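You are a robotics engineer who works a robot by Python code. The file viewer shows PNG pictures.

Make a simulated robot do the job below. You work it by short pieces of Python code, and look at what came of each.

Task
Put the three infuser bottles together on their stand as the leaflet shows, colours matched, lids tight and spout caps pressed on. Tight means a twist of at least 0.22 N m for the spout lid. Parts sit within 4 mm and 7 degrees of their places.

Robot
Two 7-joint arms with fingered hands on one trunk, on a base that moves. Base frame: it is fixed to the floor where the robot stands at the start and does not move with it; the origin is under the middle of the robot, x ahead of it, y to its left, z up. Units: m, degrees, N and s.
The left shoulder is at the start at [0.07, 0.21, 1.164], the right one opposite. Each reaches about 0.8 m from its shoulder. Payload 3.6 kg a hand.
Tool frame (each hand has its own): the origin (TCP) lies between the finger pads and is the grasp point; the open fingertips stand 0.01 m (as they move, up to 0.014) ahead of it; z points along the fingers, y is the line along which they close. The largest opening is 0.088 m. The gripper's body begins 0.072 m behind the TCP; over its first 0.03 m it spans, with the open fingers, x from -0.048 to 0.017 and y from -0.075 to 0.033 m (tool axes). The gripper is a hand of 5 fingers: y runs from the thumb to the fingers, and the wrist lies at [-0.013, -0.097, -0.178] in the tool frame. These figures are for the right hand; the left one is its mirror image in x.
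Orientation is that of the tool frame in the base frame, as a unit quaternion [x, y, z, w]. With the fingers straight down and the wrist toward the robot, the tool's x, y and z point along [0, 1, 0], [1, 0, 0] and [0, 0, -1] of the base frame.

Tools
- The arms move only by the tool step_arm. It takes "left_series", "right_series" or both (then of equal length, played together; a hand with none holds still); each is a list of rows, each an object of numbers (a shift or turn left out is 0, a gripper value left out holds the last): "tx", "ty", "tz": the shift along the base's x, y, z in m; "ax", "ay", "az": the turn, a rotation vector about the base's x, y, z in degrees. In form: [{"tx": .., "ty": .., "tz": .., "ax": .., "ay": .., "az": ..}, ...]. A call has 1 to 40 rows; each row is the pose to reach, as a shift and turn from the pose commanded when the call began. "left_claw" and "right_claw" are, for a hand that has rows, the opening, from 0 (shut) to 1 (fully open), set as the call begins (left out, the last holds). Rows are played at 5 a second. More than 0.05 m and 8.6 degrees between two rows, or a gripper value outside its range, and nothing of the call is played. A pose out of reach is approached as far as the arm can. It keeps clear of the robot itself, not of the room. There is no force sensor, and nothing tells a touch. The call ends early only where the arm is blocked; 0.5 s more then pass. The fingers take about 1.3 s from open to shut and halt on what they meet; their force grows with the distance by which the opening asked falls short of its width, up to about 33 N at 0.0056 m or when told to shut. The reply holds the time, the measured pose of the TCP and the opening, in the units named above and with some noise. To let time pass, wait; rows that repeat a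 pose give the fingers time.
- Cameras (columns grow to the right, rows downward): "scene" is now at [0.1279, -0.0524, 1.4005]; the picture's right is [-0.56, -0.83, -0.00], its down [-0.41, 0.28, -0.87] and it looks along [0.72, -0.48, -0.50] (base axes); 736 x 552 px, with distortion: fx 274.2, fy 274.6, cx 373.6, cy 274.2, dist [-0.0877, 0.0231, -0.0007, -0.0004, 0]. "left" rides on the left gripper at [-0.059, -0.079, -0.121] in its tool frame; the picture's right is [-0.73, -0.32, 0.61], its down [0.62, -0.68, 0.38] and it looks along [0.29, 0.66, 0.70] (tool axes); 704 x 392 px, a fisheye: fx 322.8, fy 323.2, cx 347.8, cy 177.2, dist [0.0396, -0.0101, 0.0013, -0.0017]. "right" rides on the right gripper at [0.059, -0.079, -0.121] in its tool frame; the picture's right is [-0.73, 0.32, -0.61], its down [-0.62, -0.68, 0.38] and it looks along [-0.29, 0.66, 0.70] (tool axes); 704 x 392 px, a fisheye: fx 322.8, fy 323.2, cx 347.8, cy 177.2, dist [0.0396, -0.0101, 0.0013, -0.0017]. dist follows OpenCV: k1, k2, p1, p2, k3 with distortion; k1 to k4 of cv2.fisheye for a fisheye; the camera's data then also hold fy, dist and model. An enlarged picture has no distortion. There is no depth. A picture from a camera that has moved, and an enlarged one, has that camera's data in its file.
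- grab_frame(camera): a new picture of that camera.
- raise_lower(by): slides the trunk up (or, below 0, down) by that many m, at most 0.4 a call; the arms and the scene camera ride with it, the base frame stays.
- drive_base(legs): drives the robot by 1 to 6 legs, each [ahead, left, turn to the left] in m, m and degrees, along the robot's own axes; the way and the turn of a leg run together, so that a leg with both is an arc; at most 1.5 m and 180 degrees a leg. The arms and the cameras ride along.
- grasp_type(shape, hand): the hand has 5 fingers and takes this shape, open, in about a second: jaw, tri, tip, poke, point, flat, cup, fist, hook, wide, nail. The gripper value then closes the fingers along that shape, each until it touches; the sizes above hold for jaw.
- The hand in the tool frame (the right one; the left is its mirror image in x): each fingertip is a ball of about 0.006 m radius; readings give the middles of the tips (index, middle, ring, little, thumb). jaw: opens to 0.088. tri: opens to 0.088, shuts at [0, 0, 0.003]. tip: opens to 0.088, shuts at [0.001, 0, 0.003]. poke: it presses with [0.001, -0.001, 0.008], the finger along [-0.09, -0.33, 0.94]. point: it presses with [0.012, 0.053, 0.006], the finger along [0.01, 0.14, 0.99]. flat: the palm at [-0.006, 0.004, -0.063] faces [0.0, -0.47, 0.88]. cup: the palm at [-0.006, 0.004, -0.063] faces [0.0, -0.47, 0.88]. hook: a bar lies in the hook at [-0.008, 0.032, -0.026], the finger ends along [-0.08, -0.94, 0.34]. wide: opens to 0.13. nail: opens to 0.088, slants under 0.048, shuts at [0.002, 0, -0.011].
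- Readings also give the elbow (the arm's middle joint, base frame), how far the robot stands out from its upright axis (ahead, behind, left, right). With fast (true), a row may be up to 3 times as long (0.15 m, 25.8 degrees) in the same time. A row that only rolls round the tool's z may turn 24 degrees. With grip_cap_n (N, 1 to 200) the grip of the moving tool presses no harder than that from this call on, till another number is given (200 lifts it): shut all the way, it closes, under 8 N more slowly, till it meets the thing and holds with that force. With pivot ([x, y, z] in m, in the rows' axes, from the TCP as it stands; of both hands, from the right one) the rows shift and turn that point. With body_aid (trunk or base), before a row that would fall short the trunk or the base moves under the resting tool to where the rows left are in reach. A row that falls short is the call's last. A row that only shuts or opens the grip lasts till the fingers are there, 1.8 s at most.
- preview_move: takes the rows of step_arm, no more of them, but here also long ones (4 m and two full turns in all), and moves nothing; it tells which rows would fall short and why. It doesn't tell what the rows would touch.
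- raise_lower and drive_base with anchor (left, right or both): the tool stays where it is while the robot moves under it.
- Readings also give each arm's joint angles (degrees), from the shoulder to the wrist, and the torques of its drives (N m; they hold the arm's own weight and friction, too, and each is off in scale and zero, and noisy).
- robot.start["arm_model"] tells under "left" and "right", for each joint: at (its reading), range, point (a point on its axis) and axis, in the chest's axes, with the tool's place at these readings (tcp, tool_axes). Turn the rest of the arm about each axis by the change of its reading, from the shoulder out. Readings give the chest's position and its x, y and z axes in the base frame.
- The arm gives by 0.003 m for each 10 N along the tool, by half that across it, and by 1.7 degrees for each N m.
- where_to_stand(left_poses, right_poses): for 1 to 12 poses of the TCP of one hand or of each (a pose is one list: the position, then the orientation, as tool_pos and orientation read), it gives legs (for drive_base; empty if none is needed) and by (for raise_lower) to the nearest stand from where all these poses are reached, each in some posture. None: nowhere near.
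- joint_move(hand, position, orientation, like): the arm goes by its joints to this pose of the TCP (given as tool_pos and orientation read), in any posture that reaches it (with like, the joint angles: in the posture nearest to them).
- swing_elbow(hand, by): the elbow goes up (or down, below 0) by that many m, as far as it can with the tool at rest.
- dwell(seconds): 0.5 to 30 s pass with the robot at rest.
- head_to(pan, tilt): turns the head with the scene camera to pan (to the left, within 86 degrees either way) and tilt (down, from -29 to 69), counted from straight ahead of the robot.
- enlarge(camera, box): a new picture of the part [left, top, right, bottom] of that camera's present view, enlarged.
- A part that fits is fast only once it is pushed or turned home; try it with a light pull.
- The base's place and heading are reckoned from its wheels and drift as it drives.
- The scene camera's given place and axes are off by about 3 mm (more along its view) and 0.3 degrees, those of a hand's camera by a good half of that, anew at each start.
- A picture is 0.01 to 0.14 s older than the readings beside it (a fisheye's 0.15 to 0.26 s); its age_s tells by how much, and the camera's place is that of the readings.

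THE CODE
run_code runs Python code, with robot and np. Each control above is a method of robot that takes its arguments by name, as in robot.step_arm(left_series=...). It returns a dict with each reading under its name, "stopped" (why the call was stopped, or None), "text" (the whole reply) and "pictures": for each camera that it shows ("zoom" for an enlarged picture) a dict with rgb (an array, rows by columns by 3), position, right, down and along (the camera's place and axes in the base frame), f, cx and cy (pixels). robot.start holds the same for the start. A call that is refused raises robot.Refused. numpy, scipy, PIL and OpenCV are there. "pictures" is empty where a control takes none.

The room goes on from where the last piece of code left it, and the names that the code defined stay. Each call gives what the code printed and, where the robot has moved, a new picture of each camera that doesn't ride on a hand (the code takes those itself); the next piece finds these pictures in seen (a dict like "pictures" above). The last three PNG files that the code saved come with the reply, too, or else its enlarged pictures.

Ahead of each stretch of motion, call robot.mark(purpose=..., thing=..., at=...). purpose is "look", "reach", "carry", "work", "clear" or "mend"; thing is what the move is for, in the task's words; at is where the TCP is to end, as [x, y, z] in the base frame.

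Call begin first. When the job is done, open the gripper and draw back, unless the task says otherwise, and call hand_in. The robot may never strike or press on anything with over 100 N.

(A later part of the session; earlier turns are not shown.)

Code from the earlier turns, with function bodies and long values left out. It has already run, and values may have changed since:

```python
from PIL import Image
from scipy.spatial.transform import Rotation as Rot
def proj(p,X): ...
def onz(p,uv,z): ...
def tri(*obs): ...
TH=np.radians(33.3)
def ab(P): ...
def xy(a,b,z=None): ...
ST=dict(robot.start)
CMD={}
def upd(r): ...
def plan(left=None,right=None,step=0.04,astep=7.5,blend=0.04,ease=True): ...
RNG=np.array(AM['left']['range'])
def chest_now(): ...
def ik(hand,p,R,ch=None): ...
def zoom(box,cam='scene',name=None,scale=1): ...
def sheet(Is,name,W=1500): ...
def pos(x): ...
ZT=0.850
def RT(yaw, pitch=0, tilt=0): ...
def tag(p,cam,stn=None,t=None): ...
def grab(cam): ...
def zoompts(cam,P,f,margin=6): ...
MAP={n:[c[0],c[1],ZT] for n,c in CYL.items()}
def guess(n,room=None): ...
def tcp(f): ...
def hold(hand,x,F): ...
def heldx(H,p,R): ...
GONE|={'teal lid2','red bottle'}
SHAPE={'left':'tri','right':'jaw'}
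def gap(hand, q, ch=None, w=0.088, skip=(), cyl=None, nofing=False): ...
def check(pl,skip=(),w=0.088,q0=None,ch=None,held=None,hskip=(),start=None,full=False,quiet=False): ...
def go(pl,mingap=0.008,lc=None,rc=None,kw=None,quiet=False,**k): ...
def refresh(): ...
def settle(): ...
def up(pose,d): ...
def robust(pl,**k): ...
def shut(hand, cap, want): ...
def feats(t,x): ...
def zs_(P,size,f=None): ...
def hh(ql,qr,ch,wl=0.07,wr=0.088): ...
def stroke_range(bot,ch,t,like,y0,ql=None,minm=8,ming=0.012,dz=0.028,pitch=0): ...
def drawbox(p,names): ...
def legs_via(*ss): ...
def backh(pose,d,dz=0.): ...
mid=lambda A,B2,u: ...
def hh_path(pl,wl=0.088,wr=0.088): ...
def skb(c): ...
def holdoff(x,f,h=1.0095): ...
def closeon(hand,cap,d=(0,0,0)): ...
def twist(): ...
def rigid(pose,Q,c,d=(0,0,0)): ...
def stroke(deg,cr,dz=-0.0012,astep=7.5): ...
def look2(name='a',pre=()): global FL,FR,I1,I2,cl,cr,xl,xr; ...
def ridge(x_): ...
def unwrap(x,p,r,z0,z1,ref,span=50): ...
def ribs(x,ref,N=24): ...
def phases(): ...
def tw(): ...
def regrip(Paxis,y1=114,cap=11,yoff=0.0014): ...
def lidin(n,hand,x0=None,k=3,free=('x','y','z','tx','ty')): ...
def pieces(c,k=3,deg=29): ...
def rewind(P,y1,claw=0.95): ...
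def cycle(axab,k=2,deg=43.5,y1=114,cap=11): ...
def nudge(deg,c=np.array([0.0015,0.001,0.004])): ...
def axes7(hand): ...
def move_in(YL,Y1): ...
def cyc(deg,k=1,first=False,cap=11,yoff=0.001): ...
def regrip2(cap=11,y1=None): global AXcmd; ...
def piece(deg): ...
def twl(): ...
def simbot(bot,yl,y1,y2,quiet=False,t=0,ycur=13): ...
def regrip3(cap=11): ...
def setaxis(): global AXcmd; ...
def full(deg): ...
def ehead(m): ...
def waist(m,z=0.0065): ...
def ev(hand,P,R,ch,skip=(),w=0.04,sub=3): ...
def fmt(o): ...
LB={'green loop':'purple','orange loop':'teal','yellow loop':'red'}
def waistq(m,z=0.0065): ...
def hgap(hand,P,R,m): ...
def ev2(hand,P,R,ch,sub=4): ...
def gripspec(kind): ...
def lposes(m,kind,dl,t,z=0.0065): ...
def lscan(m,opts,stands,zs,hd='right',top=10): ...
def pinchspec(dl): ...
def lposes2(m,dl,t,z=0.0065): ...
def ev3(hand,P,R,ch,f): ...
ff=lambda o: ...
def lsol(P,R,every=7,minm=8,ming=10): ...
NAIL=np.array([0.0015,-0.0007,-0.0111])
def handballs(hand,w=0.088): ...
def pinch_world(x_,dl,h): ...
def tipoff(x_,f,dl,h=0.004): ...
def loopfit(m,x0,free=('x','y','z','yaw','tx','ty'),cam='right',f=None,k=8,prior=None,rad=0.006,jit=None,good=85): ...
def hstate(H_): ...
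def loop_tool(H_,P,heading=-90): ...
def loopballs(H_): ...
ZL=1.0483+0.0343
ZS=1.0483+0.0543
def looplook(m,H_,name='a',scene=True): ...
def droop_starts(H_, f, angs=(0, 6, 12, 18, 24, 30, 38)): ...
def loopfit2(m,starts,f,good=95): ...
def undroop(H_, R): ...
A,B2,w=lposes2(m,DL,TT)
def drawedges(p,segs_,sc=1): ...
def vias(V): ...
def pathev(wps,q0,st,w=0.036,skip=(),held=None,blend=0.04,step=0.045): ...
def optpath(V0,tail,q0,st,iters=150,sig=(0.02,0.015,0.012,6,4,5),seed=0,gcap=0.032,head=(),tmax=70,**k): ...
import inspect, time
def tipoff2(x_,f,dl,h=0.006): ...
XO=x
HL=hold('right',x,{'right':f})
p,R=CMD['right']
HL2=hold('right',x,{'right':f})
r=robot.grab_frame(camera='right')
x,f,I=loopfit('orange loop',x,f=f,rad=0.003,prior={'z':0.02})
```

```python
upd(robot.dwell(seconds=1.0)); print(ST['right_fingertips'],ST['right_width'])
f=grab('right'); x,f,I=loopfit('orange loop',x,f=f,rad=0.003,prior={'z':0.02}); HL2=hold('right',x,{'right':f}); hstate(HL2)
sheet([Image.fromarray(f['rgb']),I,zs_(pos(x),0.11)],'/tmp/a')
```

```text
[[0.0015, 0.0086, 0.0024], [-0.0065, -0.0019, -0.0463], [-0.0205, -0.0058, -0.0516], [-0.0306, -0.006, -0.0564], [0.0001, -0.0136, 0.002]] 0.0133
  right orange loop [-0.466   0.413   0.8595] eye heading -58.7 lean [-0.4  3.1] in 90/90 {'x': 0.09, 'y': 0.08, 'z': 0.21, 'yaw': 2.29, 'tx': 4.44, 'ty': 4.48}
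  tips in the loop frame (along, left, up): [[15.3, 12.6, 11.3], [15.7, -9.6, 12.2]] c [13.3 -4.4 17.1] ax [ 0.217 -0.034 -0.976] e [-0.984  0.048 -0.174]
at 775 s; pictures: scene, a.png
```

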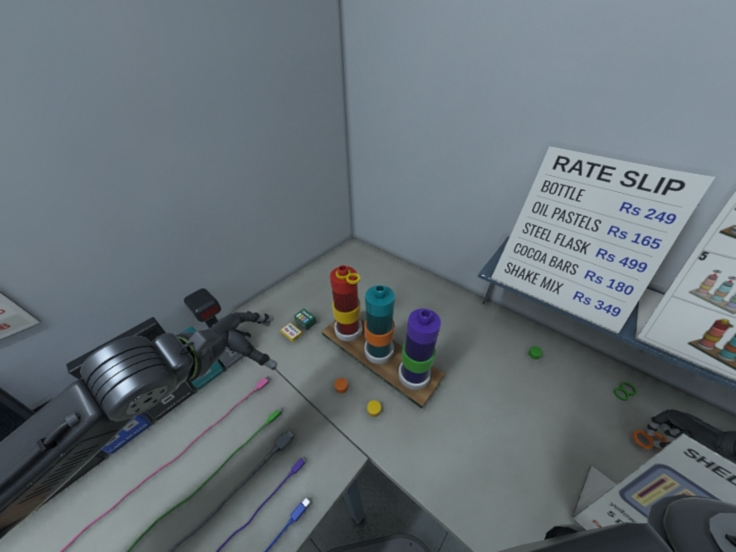

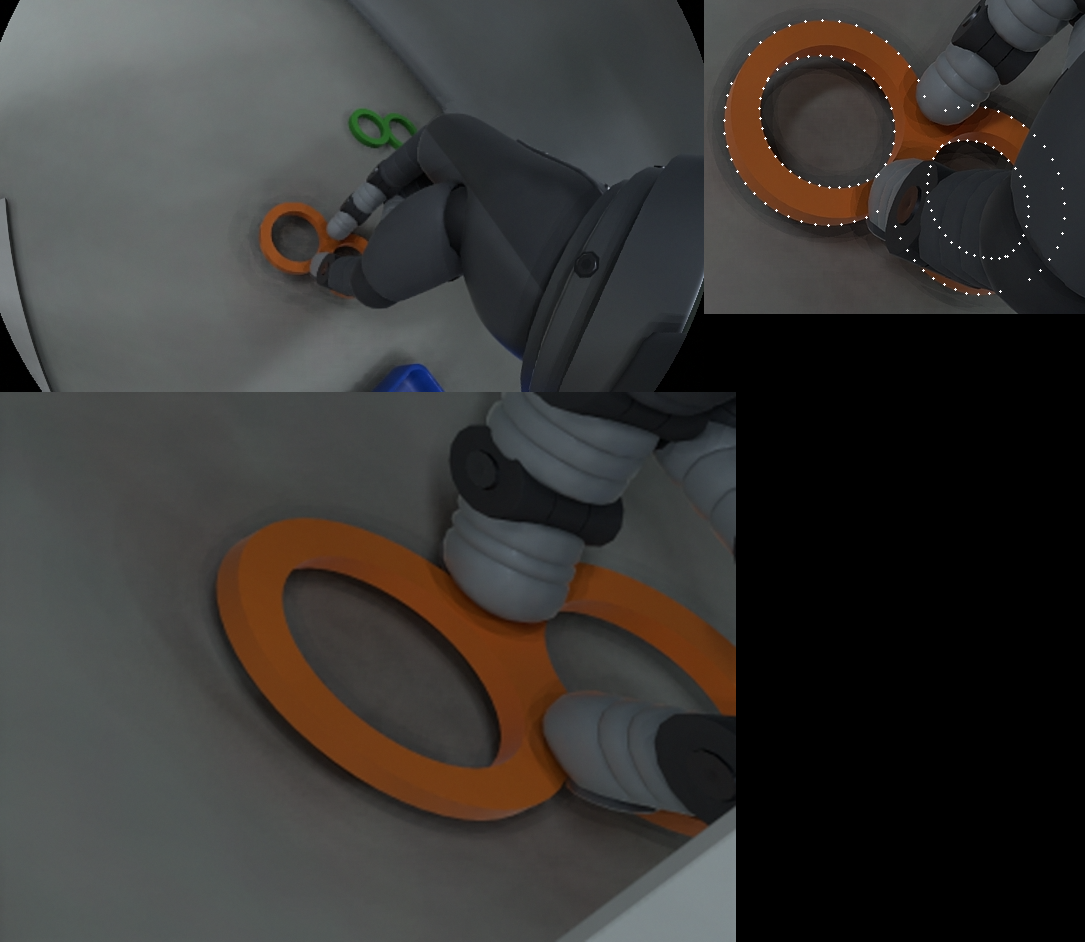

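```python
from PIL import ImageDraw
def tipview(size=0.05,name='/tmp/a'):
    f=grab('right'); p,R=tcp(f); T=p+R.apply(np.array(ST['right_fingertips'])[[0,4]]); Is=[]
    for cam in('right','scene'):
        g=f if cam=='right' else grab('scene'); c=T.mean(0); Pb=c+size/2*np.array([[1,0,0],[-1,0,0],[0,1,0],[0,-1,0],[0,0,.5],[0,0,-.5]]); z_=zoompts(cam,Pb,g,2)
        I=Image.fromarray(z_['rgb']); I=I.point(lambda v:min(255,int(v*1.6))); D=ImageDraw.Draw(I)
        for t in T:
            uv=proj(z_,t); rr=0.006/np.linalg.norm(t-z_['position'])*z_['f']; D.ellipse([uv[0]-rr,uv[1]-rr,uv[0]+rr,uv[1]+rr],outline=(0,255,0))
        Is.append(I)
    sheet(Is,name)
tipview()
```

```text
at 775 s; pictures: a.png
```

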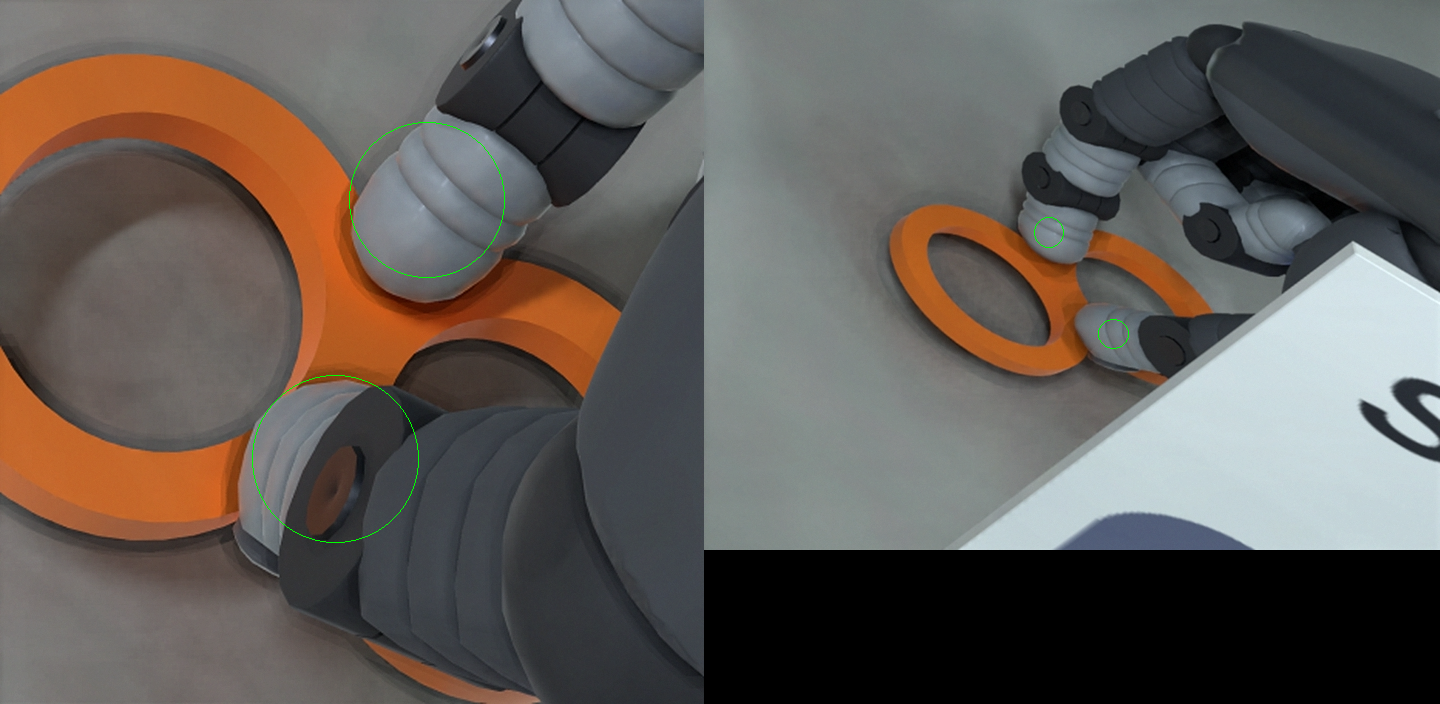

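```python
HB=loopballs(HL2)
Pt=xy(0.145,0.2252,ZS+0.012); Bh=loop_tool(HL2,Pt); Bd=loop_tool(HL2,xy(0.145,0.2252,ZL))
print(ab(Bh[0]), np.round(Bh[1].apply([0,0,1.]),3), np.degrees((Bh[1]*RT(0,0,-10).inv()).as_rotvec()))
GONE_=set(GONE)
q0=np.array(ST['right_joint angles'])
V1=[[-0.247,0.421,0.884,7.2,-5.5,-3.7],[-0.14,0.375,0.886,12,-3,-7]]
pl1=plan(right=vias(V1),blend=0.04,step=0.035)
c=check(pl1,w=0.014,skip=('orange loop',),held={'right':HB},hskip=('orange loop',),full=True)
V2=optpath([[-0.06,0.33,0.97,15,0,-12],[-0.02,0.29,1.14,12,0,-12]],[up(Bh,0.012),Bh],c['right'],pl1['right'][-1],iters=200,tmax=60,w=0.014,held=HB)
```

```text
[0.1281 0.2293 1.1282] [ 0.171  0.138 -0.976] [ 2.9938 -1.1337 -2.7271]
right rows 12 gap 16 mm table/thumb row 0 | margin 14 j3 row 6 | miss 0.0001 | end q [86, 74, -130, 108, 25, -46, 114] elbow [-0.41  0.27  1.26] | held gap 9 table row 0
    [55, 100, -122, 77, 41, 22, 71] 16 table/thumb
    [57, 101, -119, 84, 41, 11, 71] 17 shelf/wrist
    [65, 102, -120, 90, 44, 0, 68] 18 shelf/wrist
    [78, 102, -128, 94, 41, -11, 71] 17 board/fore
    [85, 99, -131, 98, 36, -20, 79] 16 board/fore
    [88, 95, -132, 100, 33, -27, 87] 18 board/fore
    [89, 90, -133, 102, 33, -34, 93] 20 board/fore
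    [89, 86, -133, 103, 32, -38, 99] 24 table/finger
    [88, 82, -132, 105, 29, -41, 105] 25 table/finger
    [87, 79, -131, 107, 27, -43, 109] 26 table/finger
    [87, 76, -131, 108, 25, -45, 113] 26 table/finger
    [86, 74, -130, 108, 25, -46, 114] 27 table/finger
start [27.426  0.016  0.09  11.    10.809]
end [17.795  0.016  0.461 10.    11.431] [116, 26, -120, 105, 73, -81, 136] 199
[[-0.062, 0.334, 0.969, 14.88, -10.588, -6.94], [0.057, 0.303, 1.117, 13.011, -8.505, -20.572]]
at 775 s; pictures: none, as the robot has not moved
```

```python
print(RNG.tolist())
pl2=plan(right=vias(V1)+vias(V2)+[up(Bh,0.012),Bh,Bd],blend=0.04,step=0.035)
c=check(pl2,w=0.014,skip=('orange loop','teal lid'),full=True)
```

```text
[[-66.0, 170.0], [-23.0, 147.0], [-147.0, 147.0], [2.0, 144.0], [-164.0, 164.0], [-81.0, 81.0], [-172.0, 172.0]]
right rows 24 gap 6 mm disc2 knob/thumb row 23 | margin 0 j6 row 21 | miss 0.0001 | end q [112, 26, -120, 105, 69, -80, 138] elbow [-0.17  0.25  1.38]
    [55, 100, -122, 77, 41, 22, 71] 16 table/thumb
    [58, 101, -118, 85, 42, 10, 71] 17 shelf/wrist
    [67, 102, -122, 91, 44, -2, 68] 18 shelf/wrist
    [81, 101, -129, 95, 40, -13, 73] 16 board/fore
    [86, 98, -132, 99, 35, -22, 82] 16 board/fore
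    [88, 94, -133, 101, 33, -30, 89] 19 board/fore
    [89, 88, -133, 103, 32, -36, 96] 21 board/fore
    [89, 84, -132, 104, 30, -40, 102] 25 table/finger
    [88, 80, -132, 106, 28, -42, 107] 25 table/finger
    [87, 76, -131, 108, 27, -45, 111] 29 table/finger
    [89, 74, -130, 110, 30, -48, 109] 43 table/finger
    [93, 72, -129, 112, 38, -51, 105] 57 shelf/palm
    [96, 70, -127, 114, 45, -54, 102] 40 purple lid/cam
    [99, 68, -125, 115, 50, -57, 100] 36 purple lid/cam
    [102, 67, -123, 115, 54, -58, 100] 32 shelf/fold
    [104, 65, -121, 116, 56, -60, 101] 35 shelf/fold
    [106, 63, -119, 116, 59, -61, 103] 41 shelf/fold
    [107, 61, -117, 115, 61, -62, 104] 32 purple lid/thumb
    [109, 58, -115, 115, 63, -64, 107] 33 purple lid/thumb
    [110, 51, -113, 114, 64, -70, 114] 41 purple lid/thumb
    [111, 42, -112, 111, 65, -78, 124] 52 disc2/thumb
    [115, 30, -118, 107, 71, -81, 133] 36 disc2 knob/thumb
    [113, 27, -120, 105, 70, -81, 137] 14 disc2 knob/thumb
    [112, 26, -120, 105, 69, -80, 138] 6 disc2 knob/thumb
at 775 s; pictures: none, as the robot has not moved
```

```python
lsol(*Bd,every=3,minm=0,ming=0)
cp,cR=chest_now()
for dz in(-0.06,-0.03,0,0.03,0.06):
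    for nm,Pz in(('hover',Bh),('down',Bd)):
        sol,d_=ik('right',*Pz,(cp+[0,0,dz],cR)); s=sol[(sol[:,0]>60)&(sol[:,2]<-60)]; s=s[np.argmax(s[:,7])]; print(dz,nm,np.round(s[:8]).astype(int).tolist(),np.round(ab(s[8:]),2))
```

```text
[130, 10, -146, 105, 85, -56, 144] m1 elbow [-0.13  0.17  1.47] (148, 'purple lid spout')
     [126, 15, -140, 105, 81, -63, 143] m7 elbow [-0.14  0.2   1.45] (148, 'purple lid spout')
     [121, 20, -132, 105, 76, -70, 141] m11 elbow [-0.15  0.22  1.42] (148, 'purple lid spout')
     [115, 25, -124, 105, 71, -77, 139] m4 elbow [-0.16  0.24  1.39] (148, 'purple lid spout')
     [129, 12, -144, 105, -96, 58, -36] m3 elbow [-0.14  0.18  1.46] (148, 'purple lid spout')
     [124, 17, -137, 105, -101, 65, -38] m10 elbow [-0.15  0.21  1.44] (148, 'purple lid spout')
     [119, 22, -130, 105, -106, 72, -39] m9 elbow [-0.16  0.23  1.41] (148, 'purple lid spout')
     [113, 26, -122, 105, -110, 79, -42] m2 elbow [-0.17  0.24  1.39] (148, 'purple lid spout')
-0.06 hover [136, 18, -135, 104, 92, -68, 131, 12] [-0.18  0.19  1.43]
-0.06 down [130, 20, -133, 105, 86, -69, 135, 12] [-0.17  0.2   1.4 ]
-0.03 hover [131, 20, -133, 105, 86, -69, 135, 12] [-0.17  0.2   1.44]
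-0.03 down [127, 19, -134, 105, 81, -68, 138, 13] [-0.16  0.21  1.42]
0 hover [127, 19, -134, 105, 82, -68, 138, 13] [-0.16  0.21  1.45]
0 down [123, 19, -135, 105, 77, -68, 142, 12] [-0.15  0.21  1.43]
0.03 hover [123, 19, -135, 105, 78, -68, 142, 12] [-0.15  0.21  1.46]
0.03 down [117, 20, -133, 105, 72, -69, 144, 12] [-0.14  0.23  1.43]
0.06 hover [117, 20, -133, 105, 72, -69, 144, 12] [-0.15  0.23  1.46]
0.06 down [113, 19, -134, 103, 68, -69, 147, 12] [-0.14  0.23  1.44]
at 775 s; pictures: none, as the robot has not moved
```

```python
print(robust(pl1,w=0.014,skip=('orange loop',)))
r=go(pl1,w=0.014,skip=('orange loop',),held={'right':HB},hskip=('orange loop',)); twist(); print(ST['right_fingertips'])
f=grab('right'); x,f,I=loopfit('orange loop',heldx(HL2,*tcp(f)),f=f,rad=0.002); HL3=hold('right',x,{'right':f}); hstate(HL3)
sheet([Image.fromarray(f['rgb']),I,zs_(pos(x),0.11)],'/tmp/a')
```

```text
right gap 16 margin 14 miss 0.000 end [86, 74, -130, 108, 25, -46, 114]
   right gap 10 margin 0 miss 0.000 end [96, 71, -142, 108, 24, -44, 119]
   right gap 16 margin 17 miss 0.000 end [76, 76, -119, 108, 25, -47, 110]
0.009911272763138697
right rows 12 gap 16 mm table/thumb row 0 | margin 14 j3 row 6 | miss 0.0001 | end q [86, 74, -130, 108, 25, -46, 114] elbow [-0.41  0.27  1.26] | held gap 9 table row 0
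t 777.7 stopped=None
 left p [ 0.7562 -0.3054  1.1214] err(mm) [-0.4 -1.9  1.4] aerr [ 0.2 -0.1  0.1] w 0.0867 q [24, 54, -26, 140, 44, -66, 87] elb [0.53 0.06 1.12]
 right p [ 0.6864 -0.8195  0.885 ] err(mm) [ 1.2  0.3 -1. ] aerr [-0.1  0.1 -0.1] w 0.0000 q [82, 76, -124, 110, 25, -48, 111] elb [ 0.4  -0.88  1.25]
NOTE ["right joints allow a turn about the tool's z of: [130.0, -50.0]"]
 left err [-0.4 -1.9  1.4] aerr [ 0.18 -0.1   0.08] wrist [-0.26, 0.66, -0.01] | right err [ 1.2  0.3 -1. ] aerr [-0.1   0.14 -0.13] wrist [-0.21, 0.08, -0.08] |
[[0.0021, 0.0027, 0.0035], [-0.0077, -0.003, -0.047], [-0.0215, -0.0045, -0.0534], [-0.0313, -0.0058, -0.0577], [-0.0009, -0.0061, 0.0034]]
  right orange loop [-0.127   0.3673  0.8705] eye heading -74.8 lean [4.6 3.4] in 0/0 {'x': 70.0, 'y': 70.0, 'z': 1.4, 'yaw': 350.0, 'tx': 105.0, 'ty': 105.0}
  tips in the loop frame (along, left, up): [[14.2, 6.7, 10.6], [16.7, -2.2, 10.3]] c [13.3 -4.4 17.1] ax [ 0.217 -0.034 -0.976] e [-0.991  0.051 -0.123]
at 778 s; pictures: scene, a.png
```

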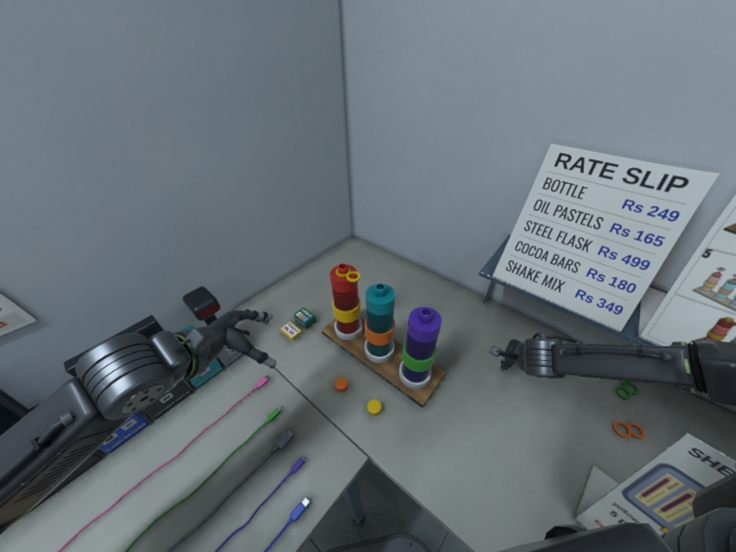

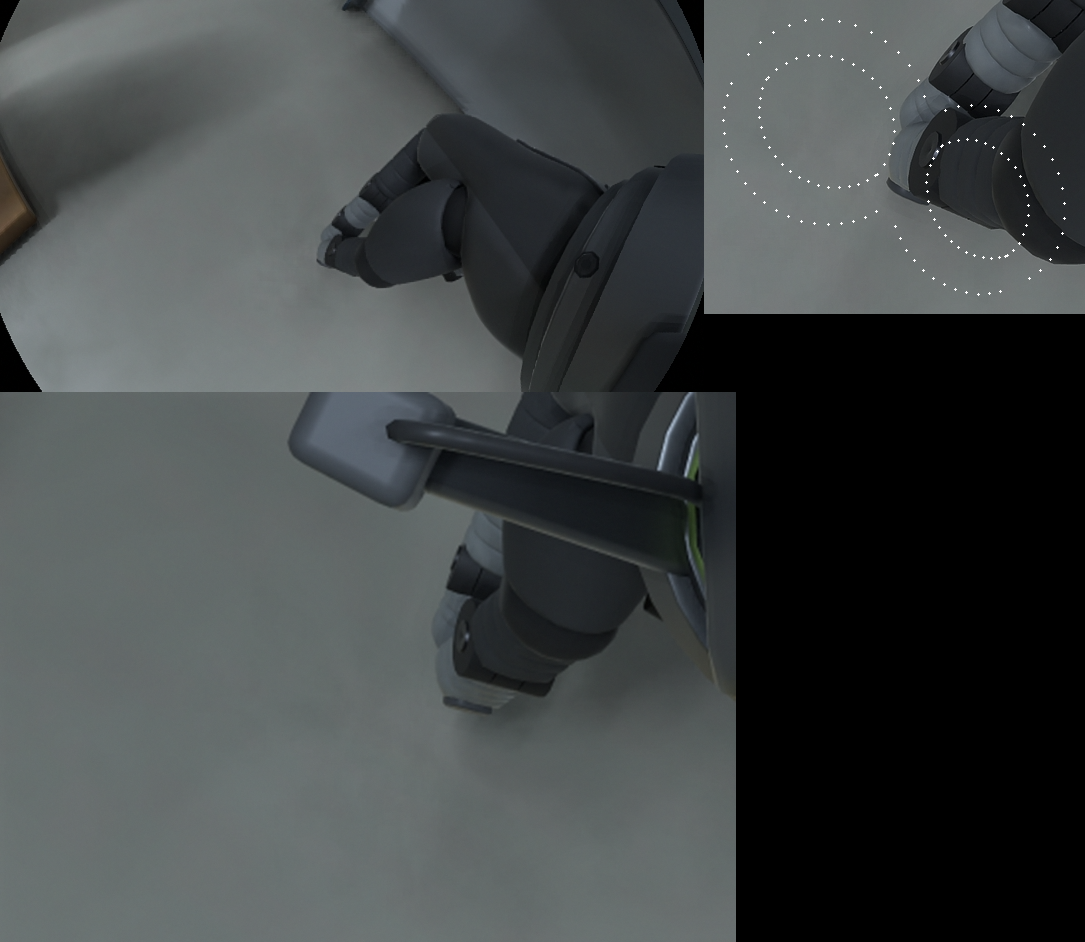

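```python
fs=grab('scene'); print(ab(onz(fs,(628,430),0.853)))
c_=ab(onz(fs,(620,427),0.853)); e_=ab(onz(fs,(636,433),0.853)); print(c_,e_)
hd=np.arctan2(*(e_-c_)[:2]); x0=dict(x=xy(*c_)[0],y=xy(*c_)[1],z=0.8498,yaw=TH+hd-np.pi/2)
x,f,I=loopfit('orange loop',x0,free=('x','y','yaw'),cam='scene',f=fs,rad=0.008)
xg,fg,Ig=loopfit('green loop',guess('green loop'),free=('x','y','yaw'),cam='scene',f=fs,rad=0.004)
sheet([I,Ig,zs_(pos(x),0.12)],'/tmp/a')
```

```text
[-0.4382  0.4188  0.853 ]
[-0.4225  0.415   0.853 ] [-0.4535  0.4226  0.853 ]
  scene orange loop [-0.4255  0.4117  0.8498] eye heading -57.6 lean [0. 0.] in 140/144 {'x': 0.04, 'y': 0.04, 'yaw': 2.09}
  scene green loop [-0.4344  0.5464  0.8498] eye heading 154.7 lean [0. 0.] in 138/140 {'x': 0.05, 'y': 0.04, 'yaw': 2.16}
at 778 s; pictures: a.png
```

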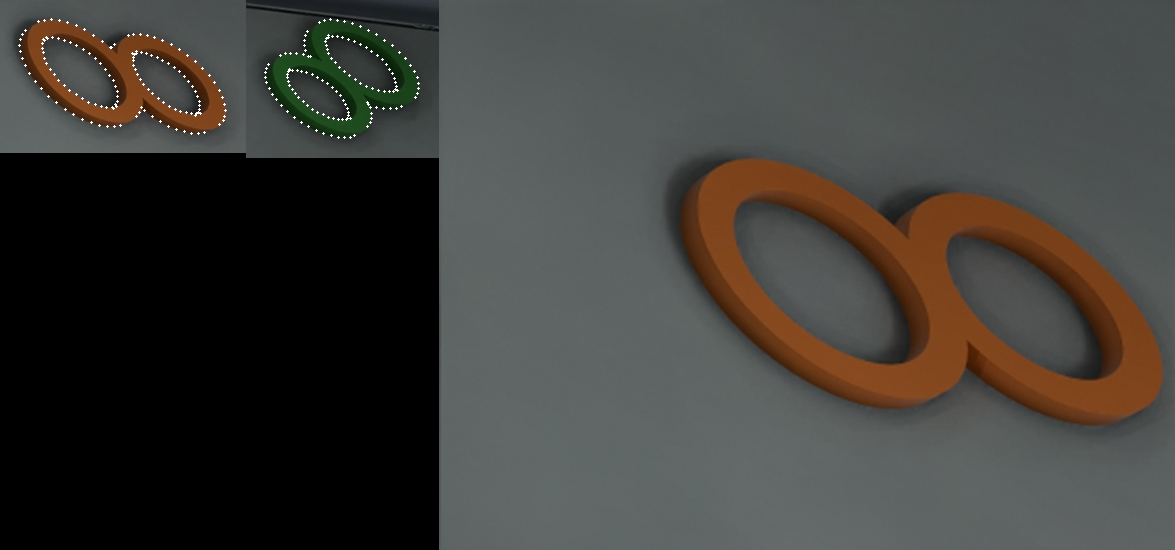

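```python
XO=x; c_=ab(pos(x)); MAP['orange loop']=[c_[0],c_[1],0.8498,x['yaw']-TH]; refresh(); print(ehead('orange loop'))
SHAPE['right']='nail'
def lposesN(m,dl,t,z=0.0075,tp=None,dy=0):
    c,w=pinchspec(dl); out=[]
    for (a0,b0,z0),hd_,t_ in (((*MAP[m][:2],ZT-0.001),ehead(m),t),((*MAP[LB[m]+' bottle'][:2],1.0828),-90+dy,t if tp is None else tp)):
        h=np.radians(hd_); e=np.array([np.sin(h),np.cos(h)]); l=np.array([np.cos(h),-np.sin(h)]); p=np.array([a0,b0])+c[0]*e+c[1]*l; R=RT(hd_+dl,0,t_); out.append((xy(*p,z0+z)-R.apply(NAIL),R))
    return out[0],out[1],w
cp,cR=chest_now()
for t in(0,-3,-5,-10):
    A,B2,w=lposesN('orange loop',90,t); s=''
    for dz in(-0.05,0,0.05):
        for Pz in(up(B2,0.03),B2):
            sol,d_=ik('right',*Pz,(cp+[0,0,dz],cR)); q_=sol[(sol[:,0]>60)&(sol[:,2]<-60)] if len(sol) else []; s+=' %.0f'%(q_[:,7].max() if len(q_) else -9)
        s+=' |'
    print('tilt',t,'place margins',s)
    pl=plan(right=vias([[-0.25,0.42,0.874,10,-3,t/2]])+[up(A,0.016),A],blend=0.04); check(pl,w=0.036,skip=('orange loop','table'))
```

```text
-57.60301359357833
tilt 0 place margins  8 9 | 9 9 | 10 9 |
right rows 10 gap 3 mm board/fore row 9 | margin 2 j3 row 9 | miss 0.0001 | end q [86, 102, -145, 81, 41, 8, 54] elbow [-0.53  0.18  1.26]
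tilt -3 place margins  9 10 | 10 10 | 10 11 |
right rows 10 gap 7 mm board/fore row 9 | margin 2 j3 row 9 | miss 0.0001 | end q [83, 101, -145, 79, 38, 13, 60] elbow [-0.53  0.19  1.27]
tilt -5 place margins  10 10 | 10 11 | 11 11 |
right rows 10 gap 10 mm board/fore row 9 | margin 1 j3 row 9 | miss 0.0001 | end q [83, 100, -145, 77, 37, 16, 64] elbow [-0.52  0.19  1.27]
tilt -10 place margins  12 11 | 11 12 | 12 12 |
right rows 10 gap 12 mm board/fore row 3 | margin 3 j3 row 8 | miss 0.0001 | end q [75, 96, -143, 73, 42, 25, 67] elbow [-0.51  0.21  1.27]
at 778 s; pictures: none, as the robot has not moved
```

```python
for t in(0,-3):
    A,B2,w=lposesN('orange loop',90,t)
    for nm,Pz in(('hover',up(A,0.016)),('down',A)):
        print(t,nm,ab(Pz[0])); sol,d_=ik('right',*Pz); sol=sol[(sol[:,7]>3)&(sol[:,4]>0)&(sol[:,2]<-60)]
        for s in sol[::1][np.argsort(sol[:,0])][::2]:
            g=gap('right',s[:7],None,0.036,('orange loop','table'))
            if g[0]>0.004: print('    ',np.round(s[:7]).astype(int).tolist(),'m%.0f'%s[7],'elbow',np.round(ab(s[8:]),2),'%.0f %s/%s'%(g[0]*1000,g[1],g[2]))
print(ST['right_joint angles'],ab(CMD['right'][0]))
```

```text
0 hover [-0.4404  0.422   0.8613]
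     [-14, 100, -65, 84, 86, 24, 28] m47 elbow [-0.48  0.23  1.31] 27 board/cam
     [9, 99, -83, 84, 80, 20, 29] m48 elbow [-0.5   0.22  1.3 ] 27 board/cam
     [34, 99, -103, 84, 73, 16, 32] m44 elbow [-0.51  0.21  1.3 ] 26 board/fore
     [56, 101, -120, 84, 62, 12, 39] m27 elbow [-0.52  0.2   1.29] 20 board/fore
     [71, 103, -131, 84, 44, 9, 53] m16 elbow [-0.53  0.18  1.28] 14 board/fore
     [83, 106, -137, 84, 12, 7, 81] m10 elbow [-0.54  0.17  1.27] 7 board/fore
0 down [-0.4404  0.422   0.8453]
     [-15, 97, -63, 81, 85, 23, 27] m50 elbow [-0.48  0.23  1.29] 17 orange loop eye/fold
     [19, 96, -92, 81, 79, 19, 29] m51 elbow [-0.5   0.22  1.29] 17 orange loop eye/fold
     [52, 97, -120, 81, 71, 15, 33] m27 elbow [-0.51  0.21  1.28] 17 orange loop eye/fold
     [73, 99, -136, 81, 59, 11, 40] m11 elbow [-0.52  0.19  1.27] 14 board/fore
-3 hover [-0.4399  0.4216  0.8612]
     [-17, 99, -63, 82, 78, 26, 38] m48 elbow [-0.48  0.23  1.3 ] 27 shelf/wrist
     [7, 98, -82, 82, 71, 22, 40] m49 elbow [-0.5   0.22  1.3 ] 27 shelf/wrist
     [34, 98, -104, 82, 62, 18, 45] m43 elbow [-0.51  0.21  1.29] 27 shelf/wrist
     [56, 100, -121, 82, 51, 15, 52] m26 elbow [-0.52  0.2   1.29] 23 board/fore
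     [72, 102, -132, 82, 34, 12, 65] m15 elbow [-0.53  0.19  1.28] 17 board/fore
     [84, 105, -139, 82, 11, 11, 84] m8 elbow [-0.54  0.17  1.27] 11 board/fore
-3 down [-0.4399  0.4216  0.8452]
     [-19, 96, -60, 79, 76, 25, 38] m47 elbow [-0.48  0.23  1.29] 16 orange loop eye/fold
     [17, 95, -91, 79, 69, 21, 41] m52 elbow [-0.5   0.22  1.28] 16 orange loop eye/fold
     [53, 96, -122, 79, 60, 18, 46] m25 elbow [-0.51  0.21  1.28] 16 orange loop eye/fold
     [74, 99, -138, 79, 48, 15, 54] m9 elbow [-0.52  0.2   1.27] 16 orange loop eye/fold
[81.9, 76.1, -124.0, 109.7, 25.1, -47.8, 111.2] [-0.14   0.375  0.886]
at 778 s; pictures: none, as the robot has not moved
```

```python
A,B2,w=lposesN('orange loop',90,0)
q0=np.array(ST['right_joint angles'])
VB=optpath([[-0.247,0.421,0.878,7.2,-5.5,-3.7],[-0.36,0.43,0.868,20,-2,-3]],[up(A,0.016),A],q0,CMD['right'],iters=300,tmax=60,w=0.036,skip=('orange loop','table'),sig=(0.02,0.012,0.004,6,4,5))
pl=plan(right=vias(VB)+[up(A,0.016)],blend=0.04); check(pl,w=0.036,full=True); robust(pl,w=0.036)
```

```text
start [32.908  0.007  1.876  8.    21.974]
end [11.398  0.015 17.322  8.    19.743] [55, 97, -123, 81, 71, 15, 33] 299
[[-0.171, 0.418, 0.89, 10.193, -3.712, 6.672], [-0.346, 0.42, 0.855, 28.851, -2.6, -15.013]]
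right rows 10 gap 9 mm orange loop/thumb row 7 | margin 17 j3 row 4 | miss 0.0001 | end q [52, 100, -117, 84, 66, 13, 36] elbow [-0.52  0.2   1.29]
    [83, 75, -125, 107, 29, -49, 106] 41 table/finger
    [85, 75, -126, 103, 34, -52, 98] 36 shelf/wrist
    [85, 81, -127, 103, 33, -44, 93] 28 shelf/wrist
    [84, 88, -128, 101, 31, -31, 88] 19 board/fore
    [82, 93, -130, 97, 33, -16, 81] 19 board/fore
    [60, 94, -114, 90, 51, 0, 63] 14 table/finger
    [42, 95, -103, 85, 45, 10, 68] 11 table/finger
    [45, 97, -109, 84, 54, 12, 54] 9 orange loop/thumb
    [50, 99, -115, 84, 62, 12, 42] 11 orange loop/thumb
    [52, 100, -117, 84, 66, 13, 36] 14 orange loop/thumb
   right gap 9 margin 17 miss 0.000 end [52, 100, -117, 84, 66, 13, 36]
   right gap 9 margin 7 miss 0.000 end [37, 99, -105, 84, 73, 15, 32]
   right gap 9 margin 18 miss 0.000 end [68, 102, -129, 84, 51, 9, 47]
at 778 s; pictures: none, as the robot has not moved
```

```python
VB[1][2]=0.860
pl=plan(right=vias(VB)+[up(A,0.016)],blend=0.04); c=check(pl,w=0.036); print(robust(pl,w=0.036))
print('open here',gap('right',q0,None,0.088,()))
robot.mark(purpose='mend',thing='orange loop',at=[float(v) for v in A[0]])
upd(robot.grasp_type(shape='nail',hand='right')); SHAPE['right']='nail'
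r=go(pl,rc=0.40,w=0.036,mingap=0.009); settle(); twist(); print(ST['right_fingertips'])
x,f,I=loopfit('orange loop',XO,free=('x','y','z','yaw'),rad=0.003); d=tipoff2(x,f,90)
sheet([Image.fromarray(f['rgb']),I,zs_(pos(x)+[0,0,0.01],0.13).point(lambda v:min(255,int(v*1.6)))],'/tmp/a')
```

```text
right rows 10 gap 11 mm orange loop/thumb row 8 | margin 18 j3 row 4 | miss 0.0001 | end q [31, 99, -101, 84, 75, 16, 31] elbow [-0.51  0.21  1.3 ]
   right gap 11 margin 18 miss 0.000 end [31, 99, -101, 84, 75, 16, 31]
   right gap 11 margin 7 miss 0.000 end [27, 99, -98, 84, 76, 17, 30]
   right gap 11 margin 28 miss 0.000 end [48, 100, -114, 84, 68, 13, 35]
0.011494050244148074
open here (0.02736824763625107, 'table', np.str_('finger'))
right rows 10 gap 12 mm orange loop/thumb row 8 | margin 18 j3 row 4 | miss 0.0001 | end q [31, 99, -101, 84, 75, 16, 31] elbow [-0.51  0.21  1.3 ]
t 782.2 stopped=None
 left p [ 0.7563 -0.3059  1.1213] err(mm) [-0.3 -2.4  1.3] aerr [ 0.1 -0.2  0.1] w 0.0867 q [23, 54, -27, 140, 43, -65, 86] elb [0.52 0.06 1.13]
 right p [ 0.4598 -1.0236  0.8619] err(mm) [ 1.5 -1.3  0.6] aerr [ 0.1 -0.1  0.1] w 0.0361 q [44, 99, -112, 84, 73, 15, 30] elb [ 0.28 -0.88  1.3 ]
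NOTE ["right joints allow a turn about the tool's z of: [0.0, -80.0]"]
 left err [ 0.3 -2.2  0.9] aerr [ 0.08 -0.14  0.19] wrist [-0.31, 0.64, 0.02] | right err [ 1.8 -1.2  0.4] aerr [ 0.06 -0.1   0.09] wrist [0.14, 0.49, -0.11] |
[[0.0004, 0.0231, -0.011], [-0.0072, -0.0025, -0.0393], [-0.0213, -0.0061, -0.0461], [-0.0302, -0.0069, -0.0512], [0.0014, -0.0254, -0.0117]]
  right orange loop [-0.4265  0.4106  0.8495] eye heading -57.6 lean [0. 0.] in 116/118 {'x': 0.04, 'y': 0.05, 'z': 0.09, 'yaw': 1.33}
tips tool [[0.0004, 0.0231, -0.011], [0.0014, -0.0254, -0.0117]] heights [23.2 23.8] | to target: along y -1.7, to its left 0.3, up -17.5 mm pinch line vs loop axis 88.9
at 783 s; pictures: scene, a.png
```

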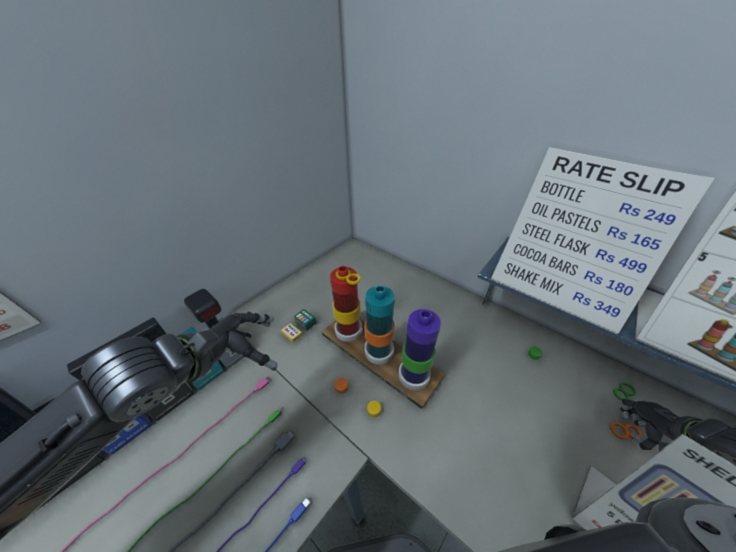

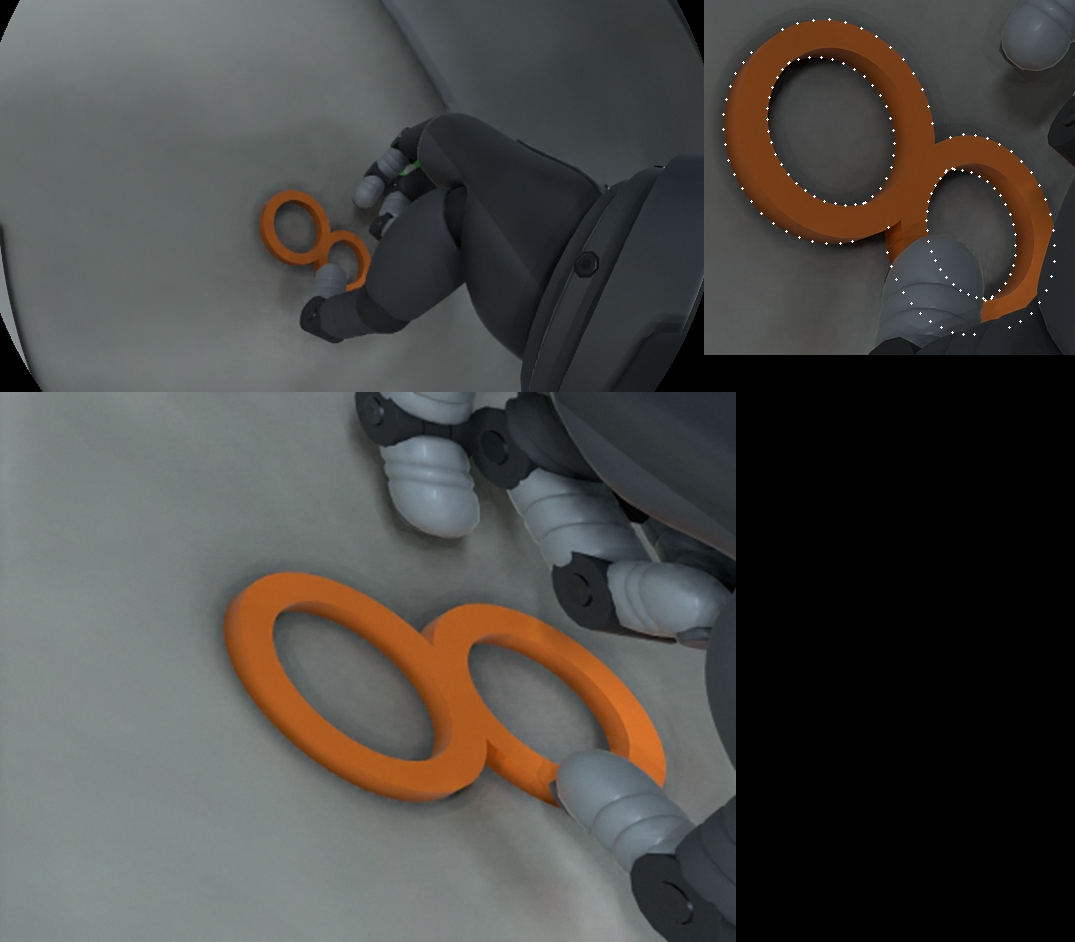

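```python
XO=x
f=grab('right'); p,R=tcp(f); T=p+R.apply(np.array(ST['right_fingertips'])[[0,4]]); ZZ={}; Is=[]
for i,nm in enumerate(('index','thumb')):
  for cam in('right','scene'):
    g=f if cam=='right' else grab('scene'); c=T[i]+R.apply([0,0.008*(1 if i==0 else -1),0]); Pb=c+0.02*np.array([[1,0,0],[-1,0,0],[0,1,0],[0,-1,0],[0,0,1],[0,0,-1]])
    uv=proj(g,Pb); lo=uv.min(0); hi=uv.max(0); z_=tag(zoom([*lo,*hi],cam),cam); ZZ[nm,cam]=z_
    I=Image.fromarray(z_['rgb']).point(lambda v:min(255,int(v*2.0))); D=ImageDraw.Draw(I); u=proj(z_,T[i]); D.ellipse([u[0]-3,u[1]-3,u[0]+3,u[1]+3],fill=(0,255,0)); Is.append(I); print(nm,cam,I.size)
sheet(Is[:2],'/tmp/i'); sheet(Is[2:],'/tmp/t')
```

```text
index right (704, 704)
index scene (736, 550)
thumb right (704, 704)
thumb scene (736, 550)
at 783 s; pictures: i.png, t.png
```

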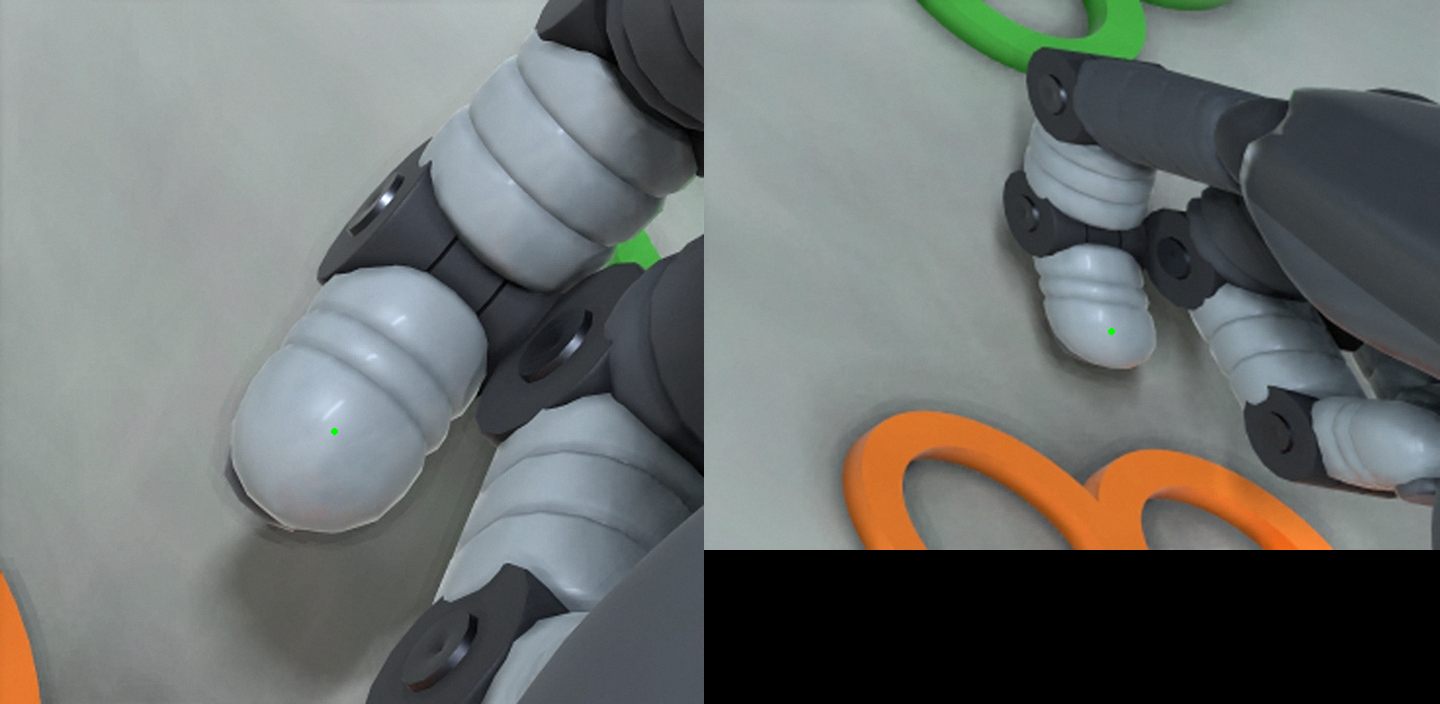

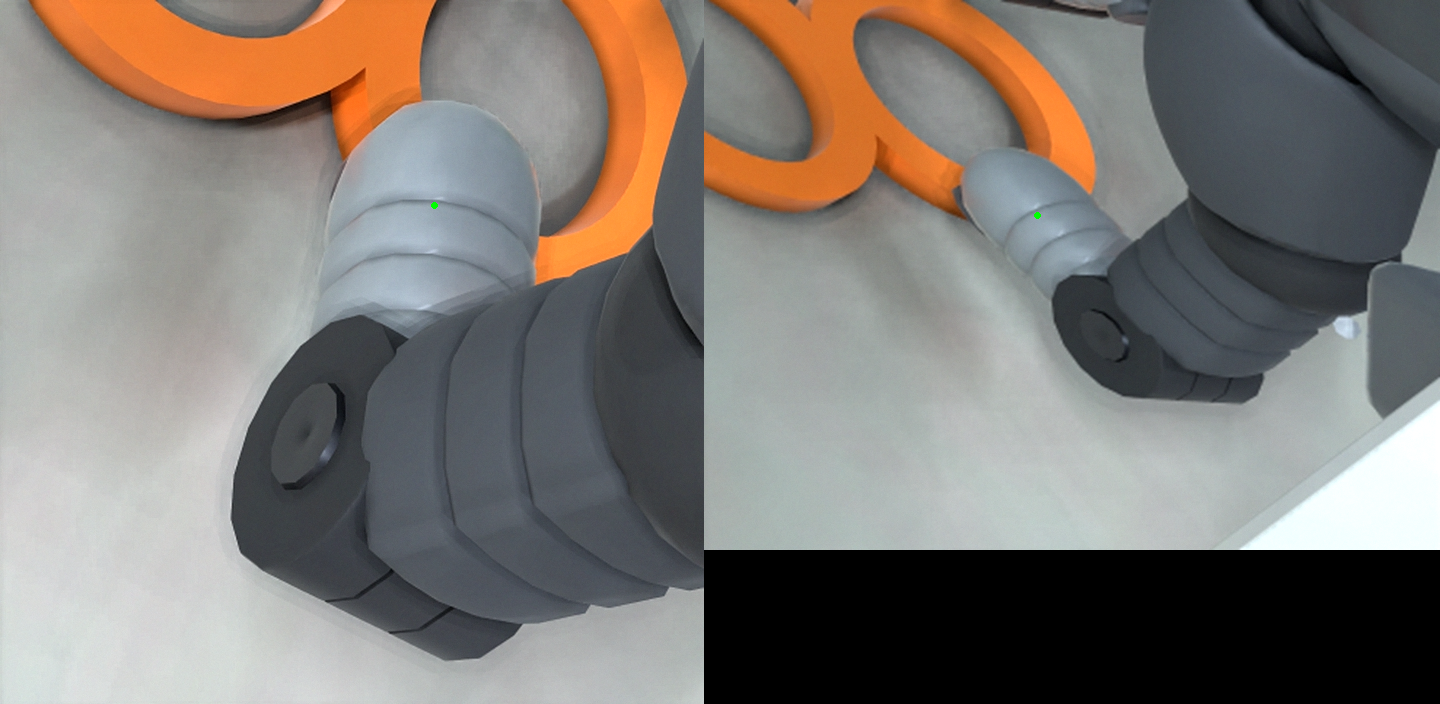

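```python
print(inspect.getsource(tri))
pts={'index hub':('index',(378,204),(326,213)),'index ball':('index',(328,435),(405,322)),'thumb hub':('thumb',(305,437),(400,336)),'thumb ball':('thumb',(436,200),(305,192))}
for k,(nm,u1,u2) in pts.items():
    X=tri([(ZZ[nm,'right'],u1),(ZZ[nm,'scene'],u2)]); X0=X[0] if isinstance(X,tuple) else X
    print(k,np.round(R.inv().apply(X0-p)*1000,1),X[1:] if isinstance(X,tuple) else '')
print(ST['right_fingertips'])
```

```text
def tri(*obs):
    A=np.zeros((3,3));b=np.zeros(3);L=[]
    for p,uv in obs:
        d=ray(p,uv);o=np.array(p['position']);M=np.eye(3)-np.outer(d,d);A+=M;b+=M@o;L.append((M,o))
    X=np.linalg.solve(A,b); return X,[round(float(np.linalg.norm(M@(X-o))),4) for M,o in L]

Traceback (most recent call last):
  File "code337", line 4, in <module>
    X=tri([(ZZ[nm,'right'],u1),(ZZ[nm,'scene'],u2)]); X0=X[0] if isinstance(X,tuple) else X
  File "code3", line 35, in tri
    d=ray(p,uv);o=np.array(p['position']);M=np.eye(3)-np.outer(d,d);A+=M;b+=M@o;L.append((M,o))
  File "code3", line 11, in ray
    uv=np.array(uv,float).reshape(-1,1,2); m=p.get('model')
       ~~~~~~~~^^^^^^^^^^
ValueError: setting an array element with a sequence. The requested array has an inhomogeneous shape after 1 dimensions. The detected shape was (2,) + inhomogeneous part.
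at 783 s; pictures: none, as the robot has not moved
```

```python
for k,(nm,u1,u2) in pts.items():
    X=tri((ZZ[nm,'right'],u1),(ZZ[nm,'scene'],u2))
    print(k,np.round(R.inv().apply(X[0]-p)*1000,1),X[1])
print(ST['right_fingertips'])
```

```text
index hub [  4.6  38.5 -13.4] [0.0003, 0.0003]
index ball [-0.8 24.8 -9.3] [0.0007, 0.0007]
thumb hub [  5.9 -42.5 -16.1] [0.0008, 0.0008]
thumb ball [ -3.3 -20.1  -3.5] [0.0008, 0.0008]
[[0.0004, 0.0231, -0.011], [-0.0072, -0.0025, -0.0393], [-0.0213, -0.0061, -0.0461], [-0.0302, -0.0069, -0.0512], [0.0014, -0.0254, -0.0117]]
at 783 s; pictures: none, as the robot has not moved
```

```python
TQ0=np.array(ST['right_joint torques'])
d=tipoff2(XO,f,90,h=0.0085)
p,R=CMD['right']; R2=Rot.from_euler('z',1.1,degrees=True)*R
pl={'right':[(p+d*[1,1,0.45],R2),(p+d*[1,1,0.85],R2),(p+d,R2),(p+d,R2)]}
r=go(pl,w=0.036,skip=('orange loop','table')); twist(); print(TQ0,ST['right_joint torques'],ST['right_fingertips'])
x,f,I=loopfit('orange loop',XO,free=('x','y','z','yaw'),rad=0.002); d=tipoff2(x,f,90)
sheet([Image.fromarray(f['rgb']),I,zs_(pos(x),0.13).point(lambda v:min(255,int(v*1.6)))],'/tmp/a')
```

```text
tips tool [[0.0004, 0.0231, -0.011], [0.0014, -0.0254, -0.0117]] heights [23.2 23.8] | to target: along y -1.6, to its left 0.3, up -15.0 mm pinch line vs loop axis 88.9
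right rows 4 gap 16 mm orange loop eye/fold row 2 | margin 33 j3 row 2 | miss 0.0001 | end q [44, 95, -114, 81, 74, 17, 30] elbow [-0.51  0.21  1.28]
t 783.7 stopped=None
 left p [ 0.7568 -0.3056  1.121 ] err(mm) [ 0.2 -2.1  1. ] aerr [ 0.1 -0.1  0.2] w 0.0867 q [23, 54, -27, 140, 43, -65, 86] elb [0.52 0.06 1.13]
 right p [ 0.4573 -1.0213  0.8464] err(mm) [0.3 0.  0.1] aerr [-0.  -0.2 -0. ] w 0.0362 q [44, 96, -114, 81, 75, 18, 30] elb [ 0.29 -0.88  1.28]
NOTE ["right joints allow a turn about the tool's z of: [0.0, -80.0]"]
 left err [ 0.2 -2.1  1. ] aerr [ 0.08 -0.14  0.19] wrist [-0.28, 0.69, -0.03] | right err [0.3 0.  0.1] aerr [-0.03 -0.16 -0.02] wrist [0.15, 0.37, -0.13] |
[ 1.47 11.52  2.24 -1.27  0.14  0.49 -0.11] [0.75, 10.64, 1.6, -1.76, 0.15, 0.37, -0.13] [[0.0014, 0.0246, -0.0114], [-0.0072, -0.0025, -0.0393], [-0.0213, -0.0061, -0.0461], [-0.0302, -0.0069, -0.0512], [0.0014, -0.0254, -0.0117]]
  right orange loop [-0.4271  0.4101  0.847 ] eye heading -57.7 lean [0. 0.] in 108/113 {'x': 0.05, 'y': 0.06, 'z': 0.1, 'yaw': 1.14}
tips tool [[0.0014, 0.0246, -0.0114], [0.0014, -0.0254, -0.0117]] heights [9.3 9.6] | to target: along y 0.0, to its left -0.7, up -3.5 mm pinch line vs loop axis 91.1
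at 784 s; pictures: scene, a.png
```

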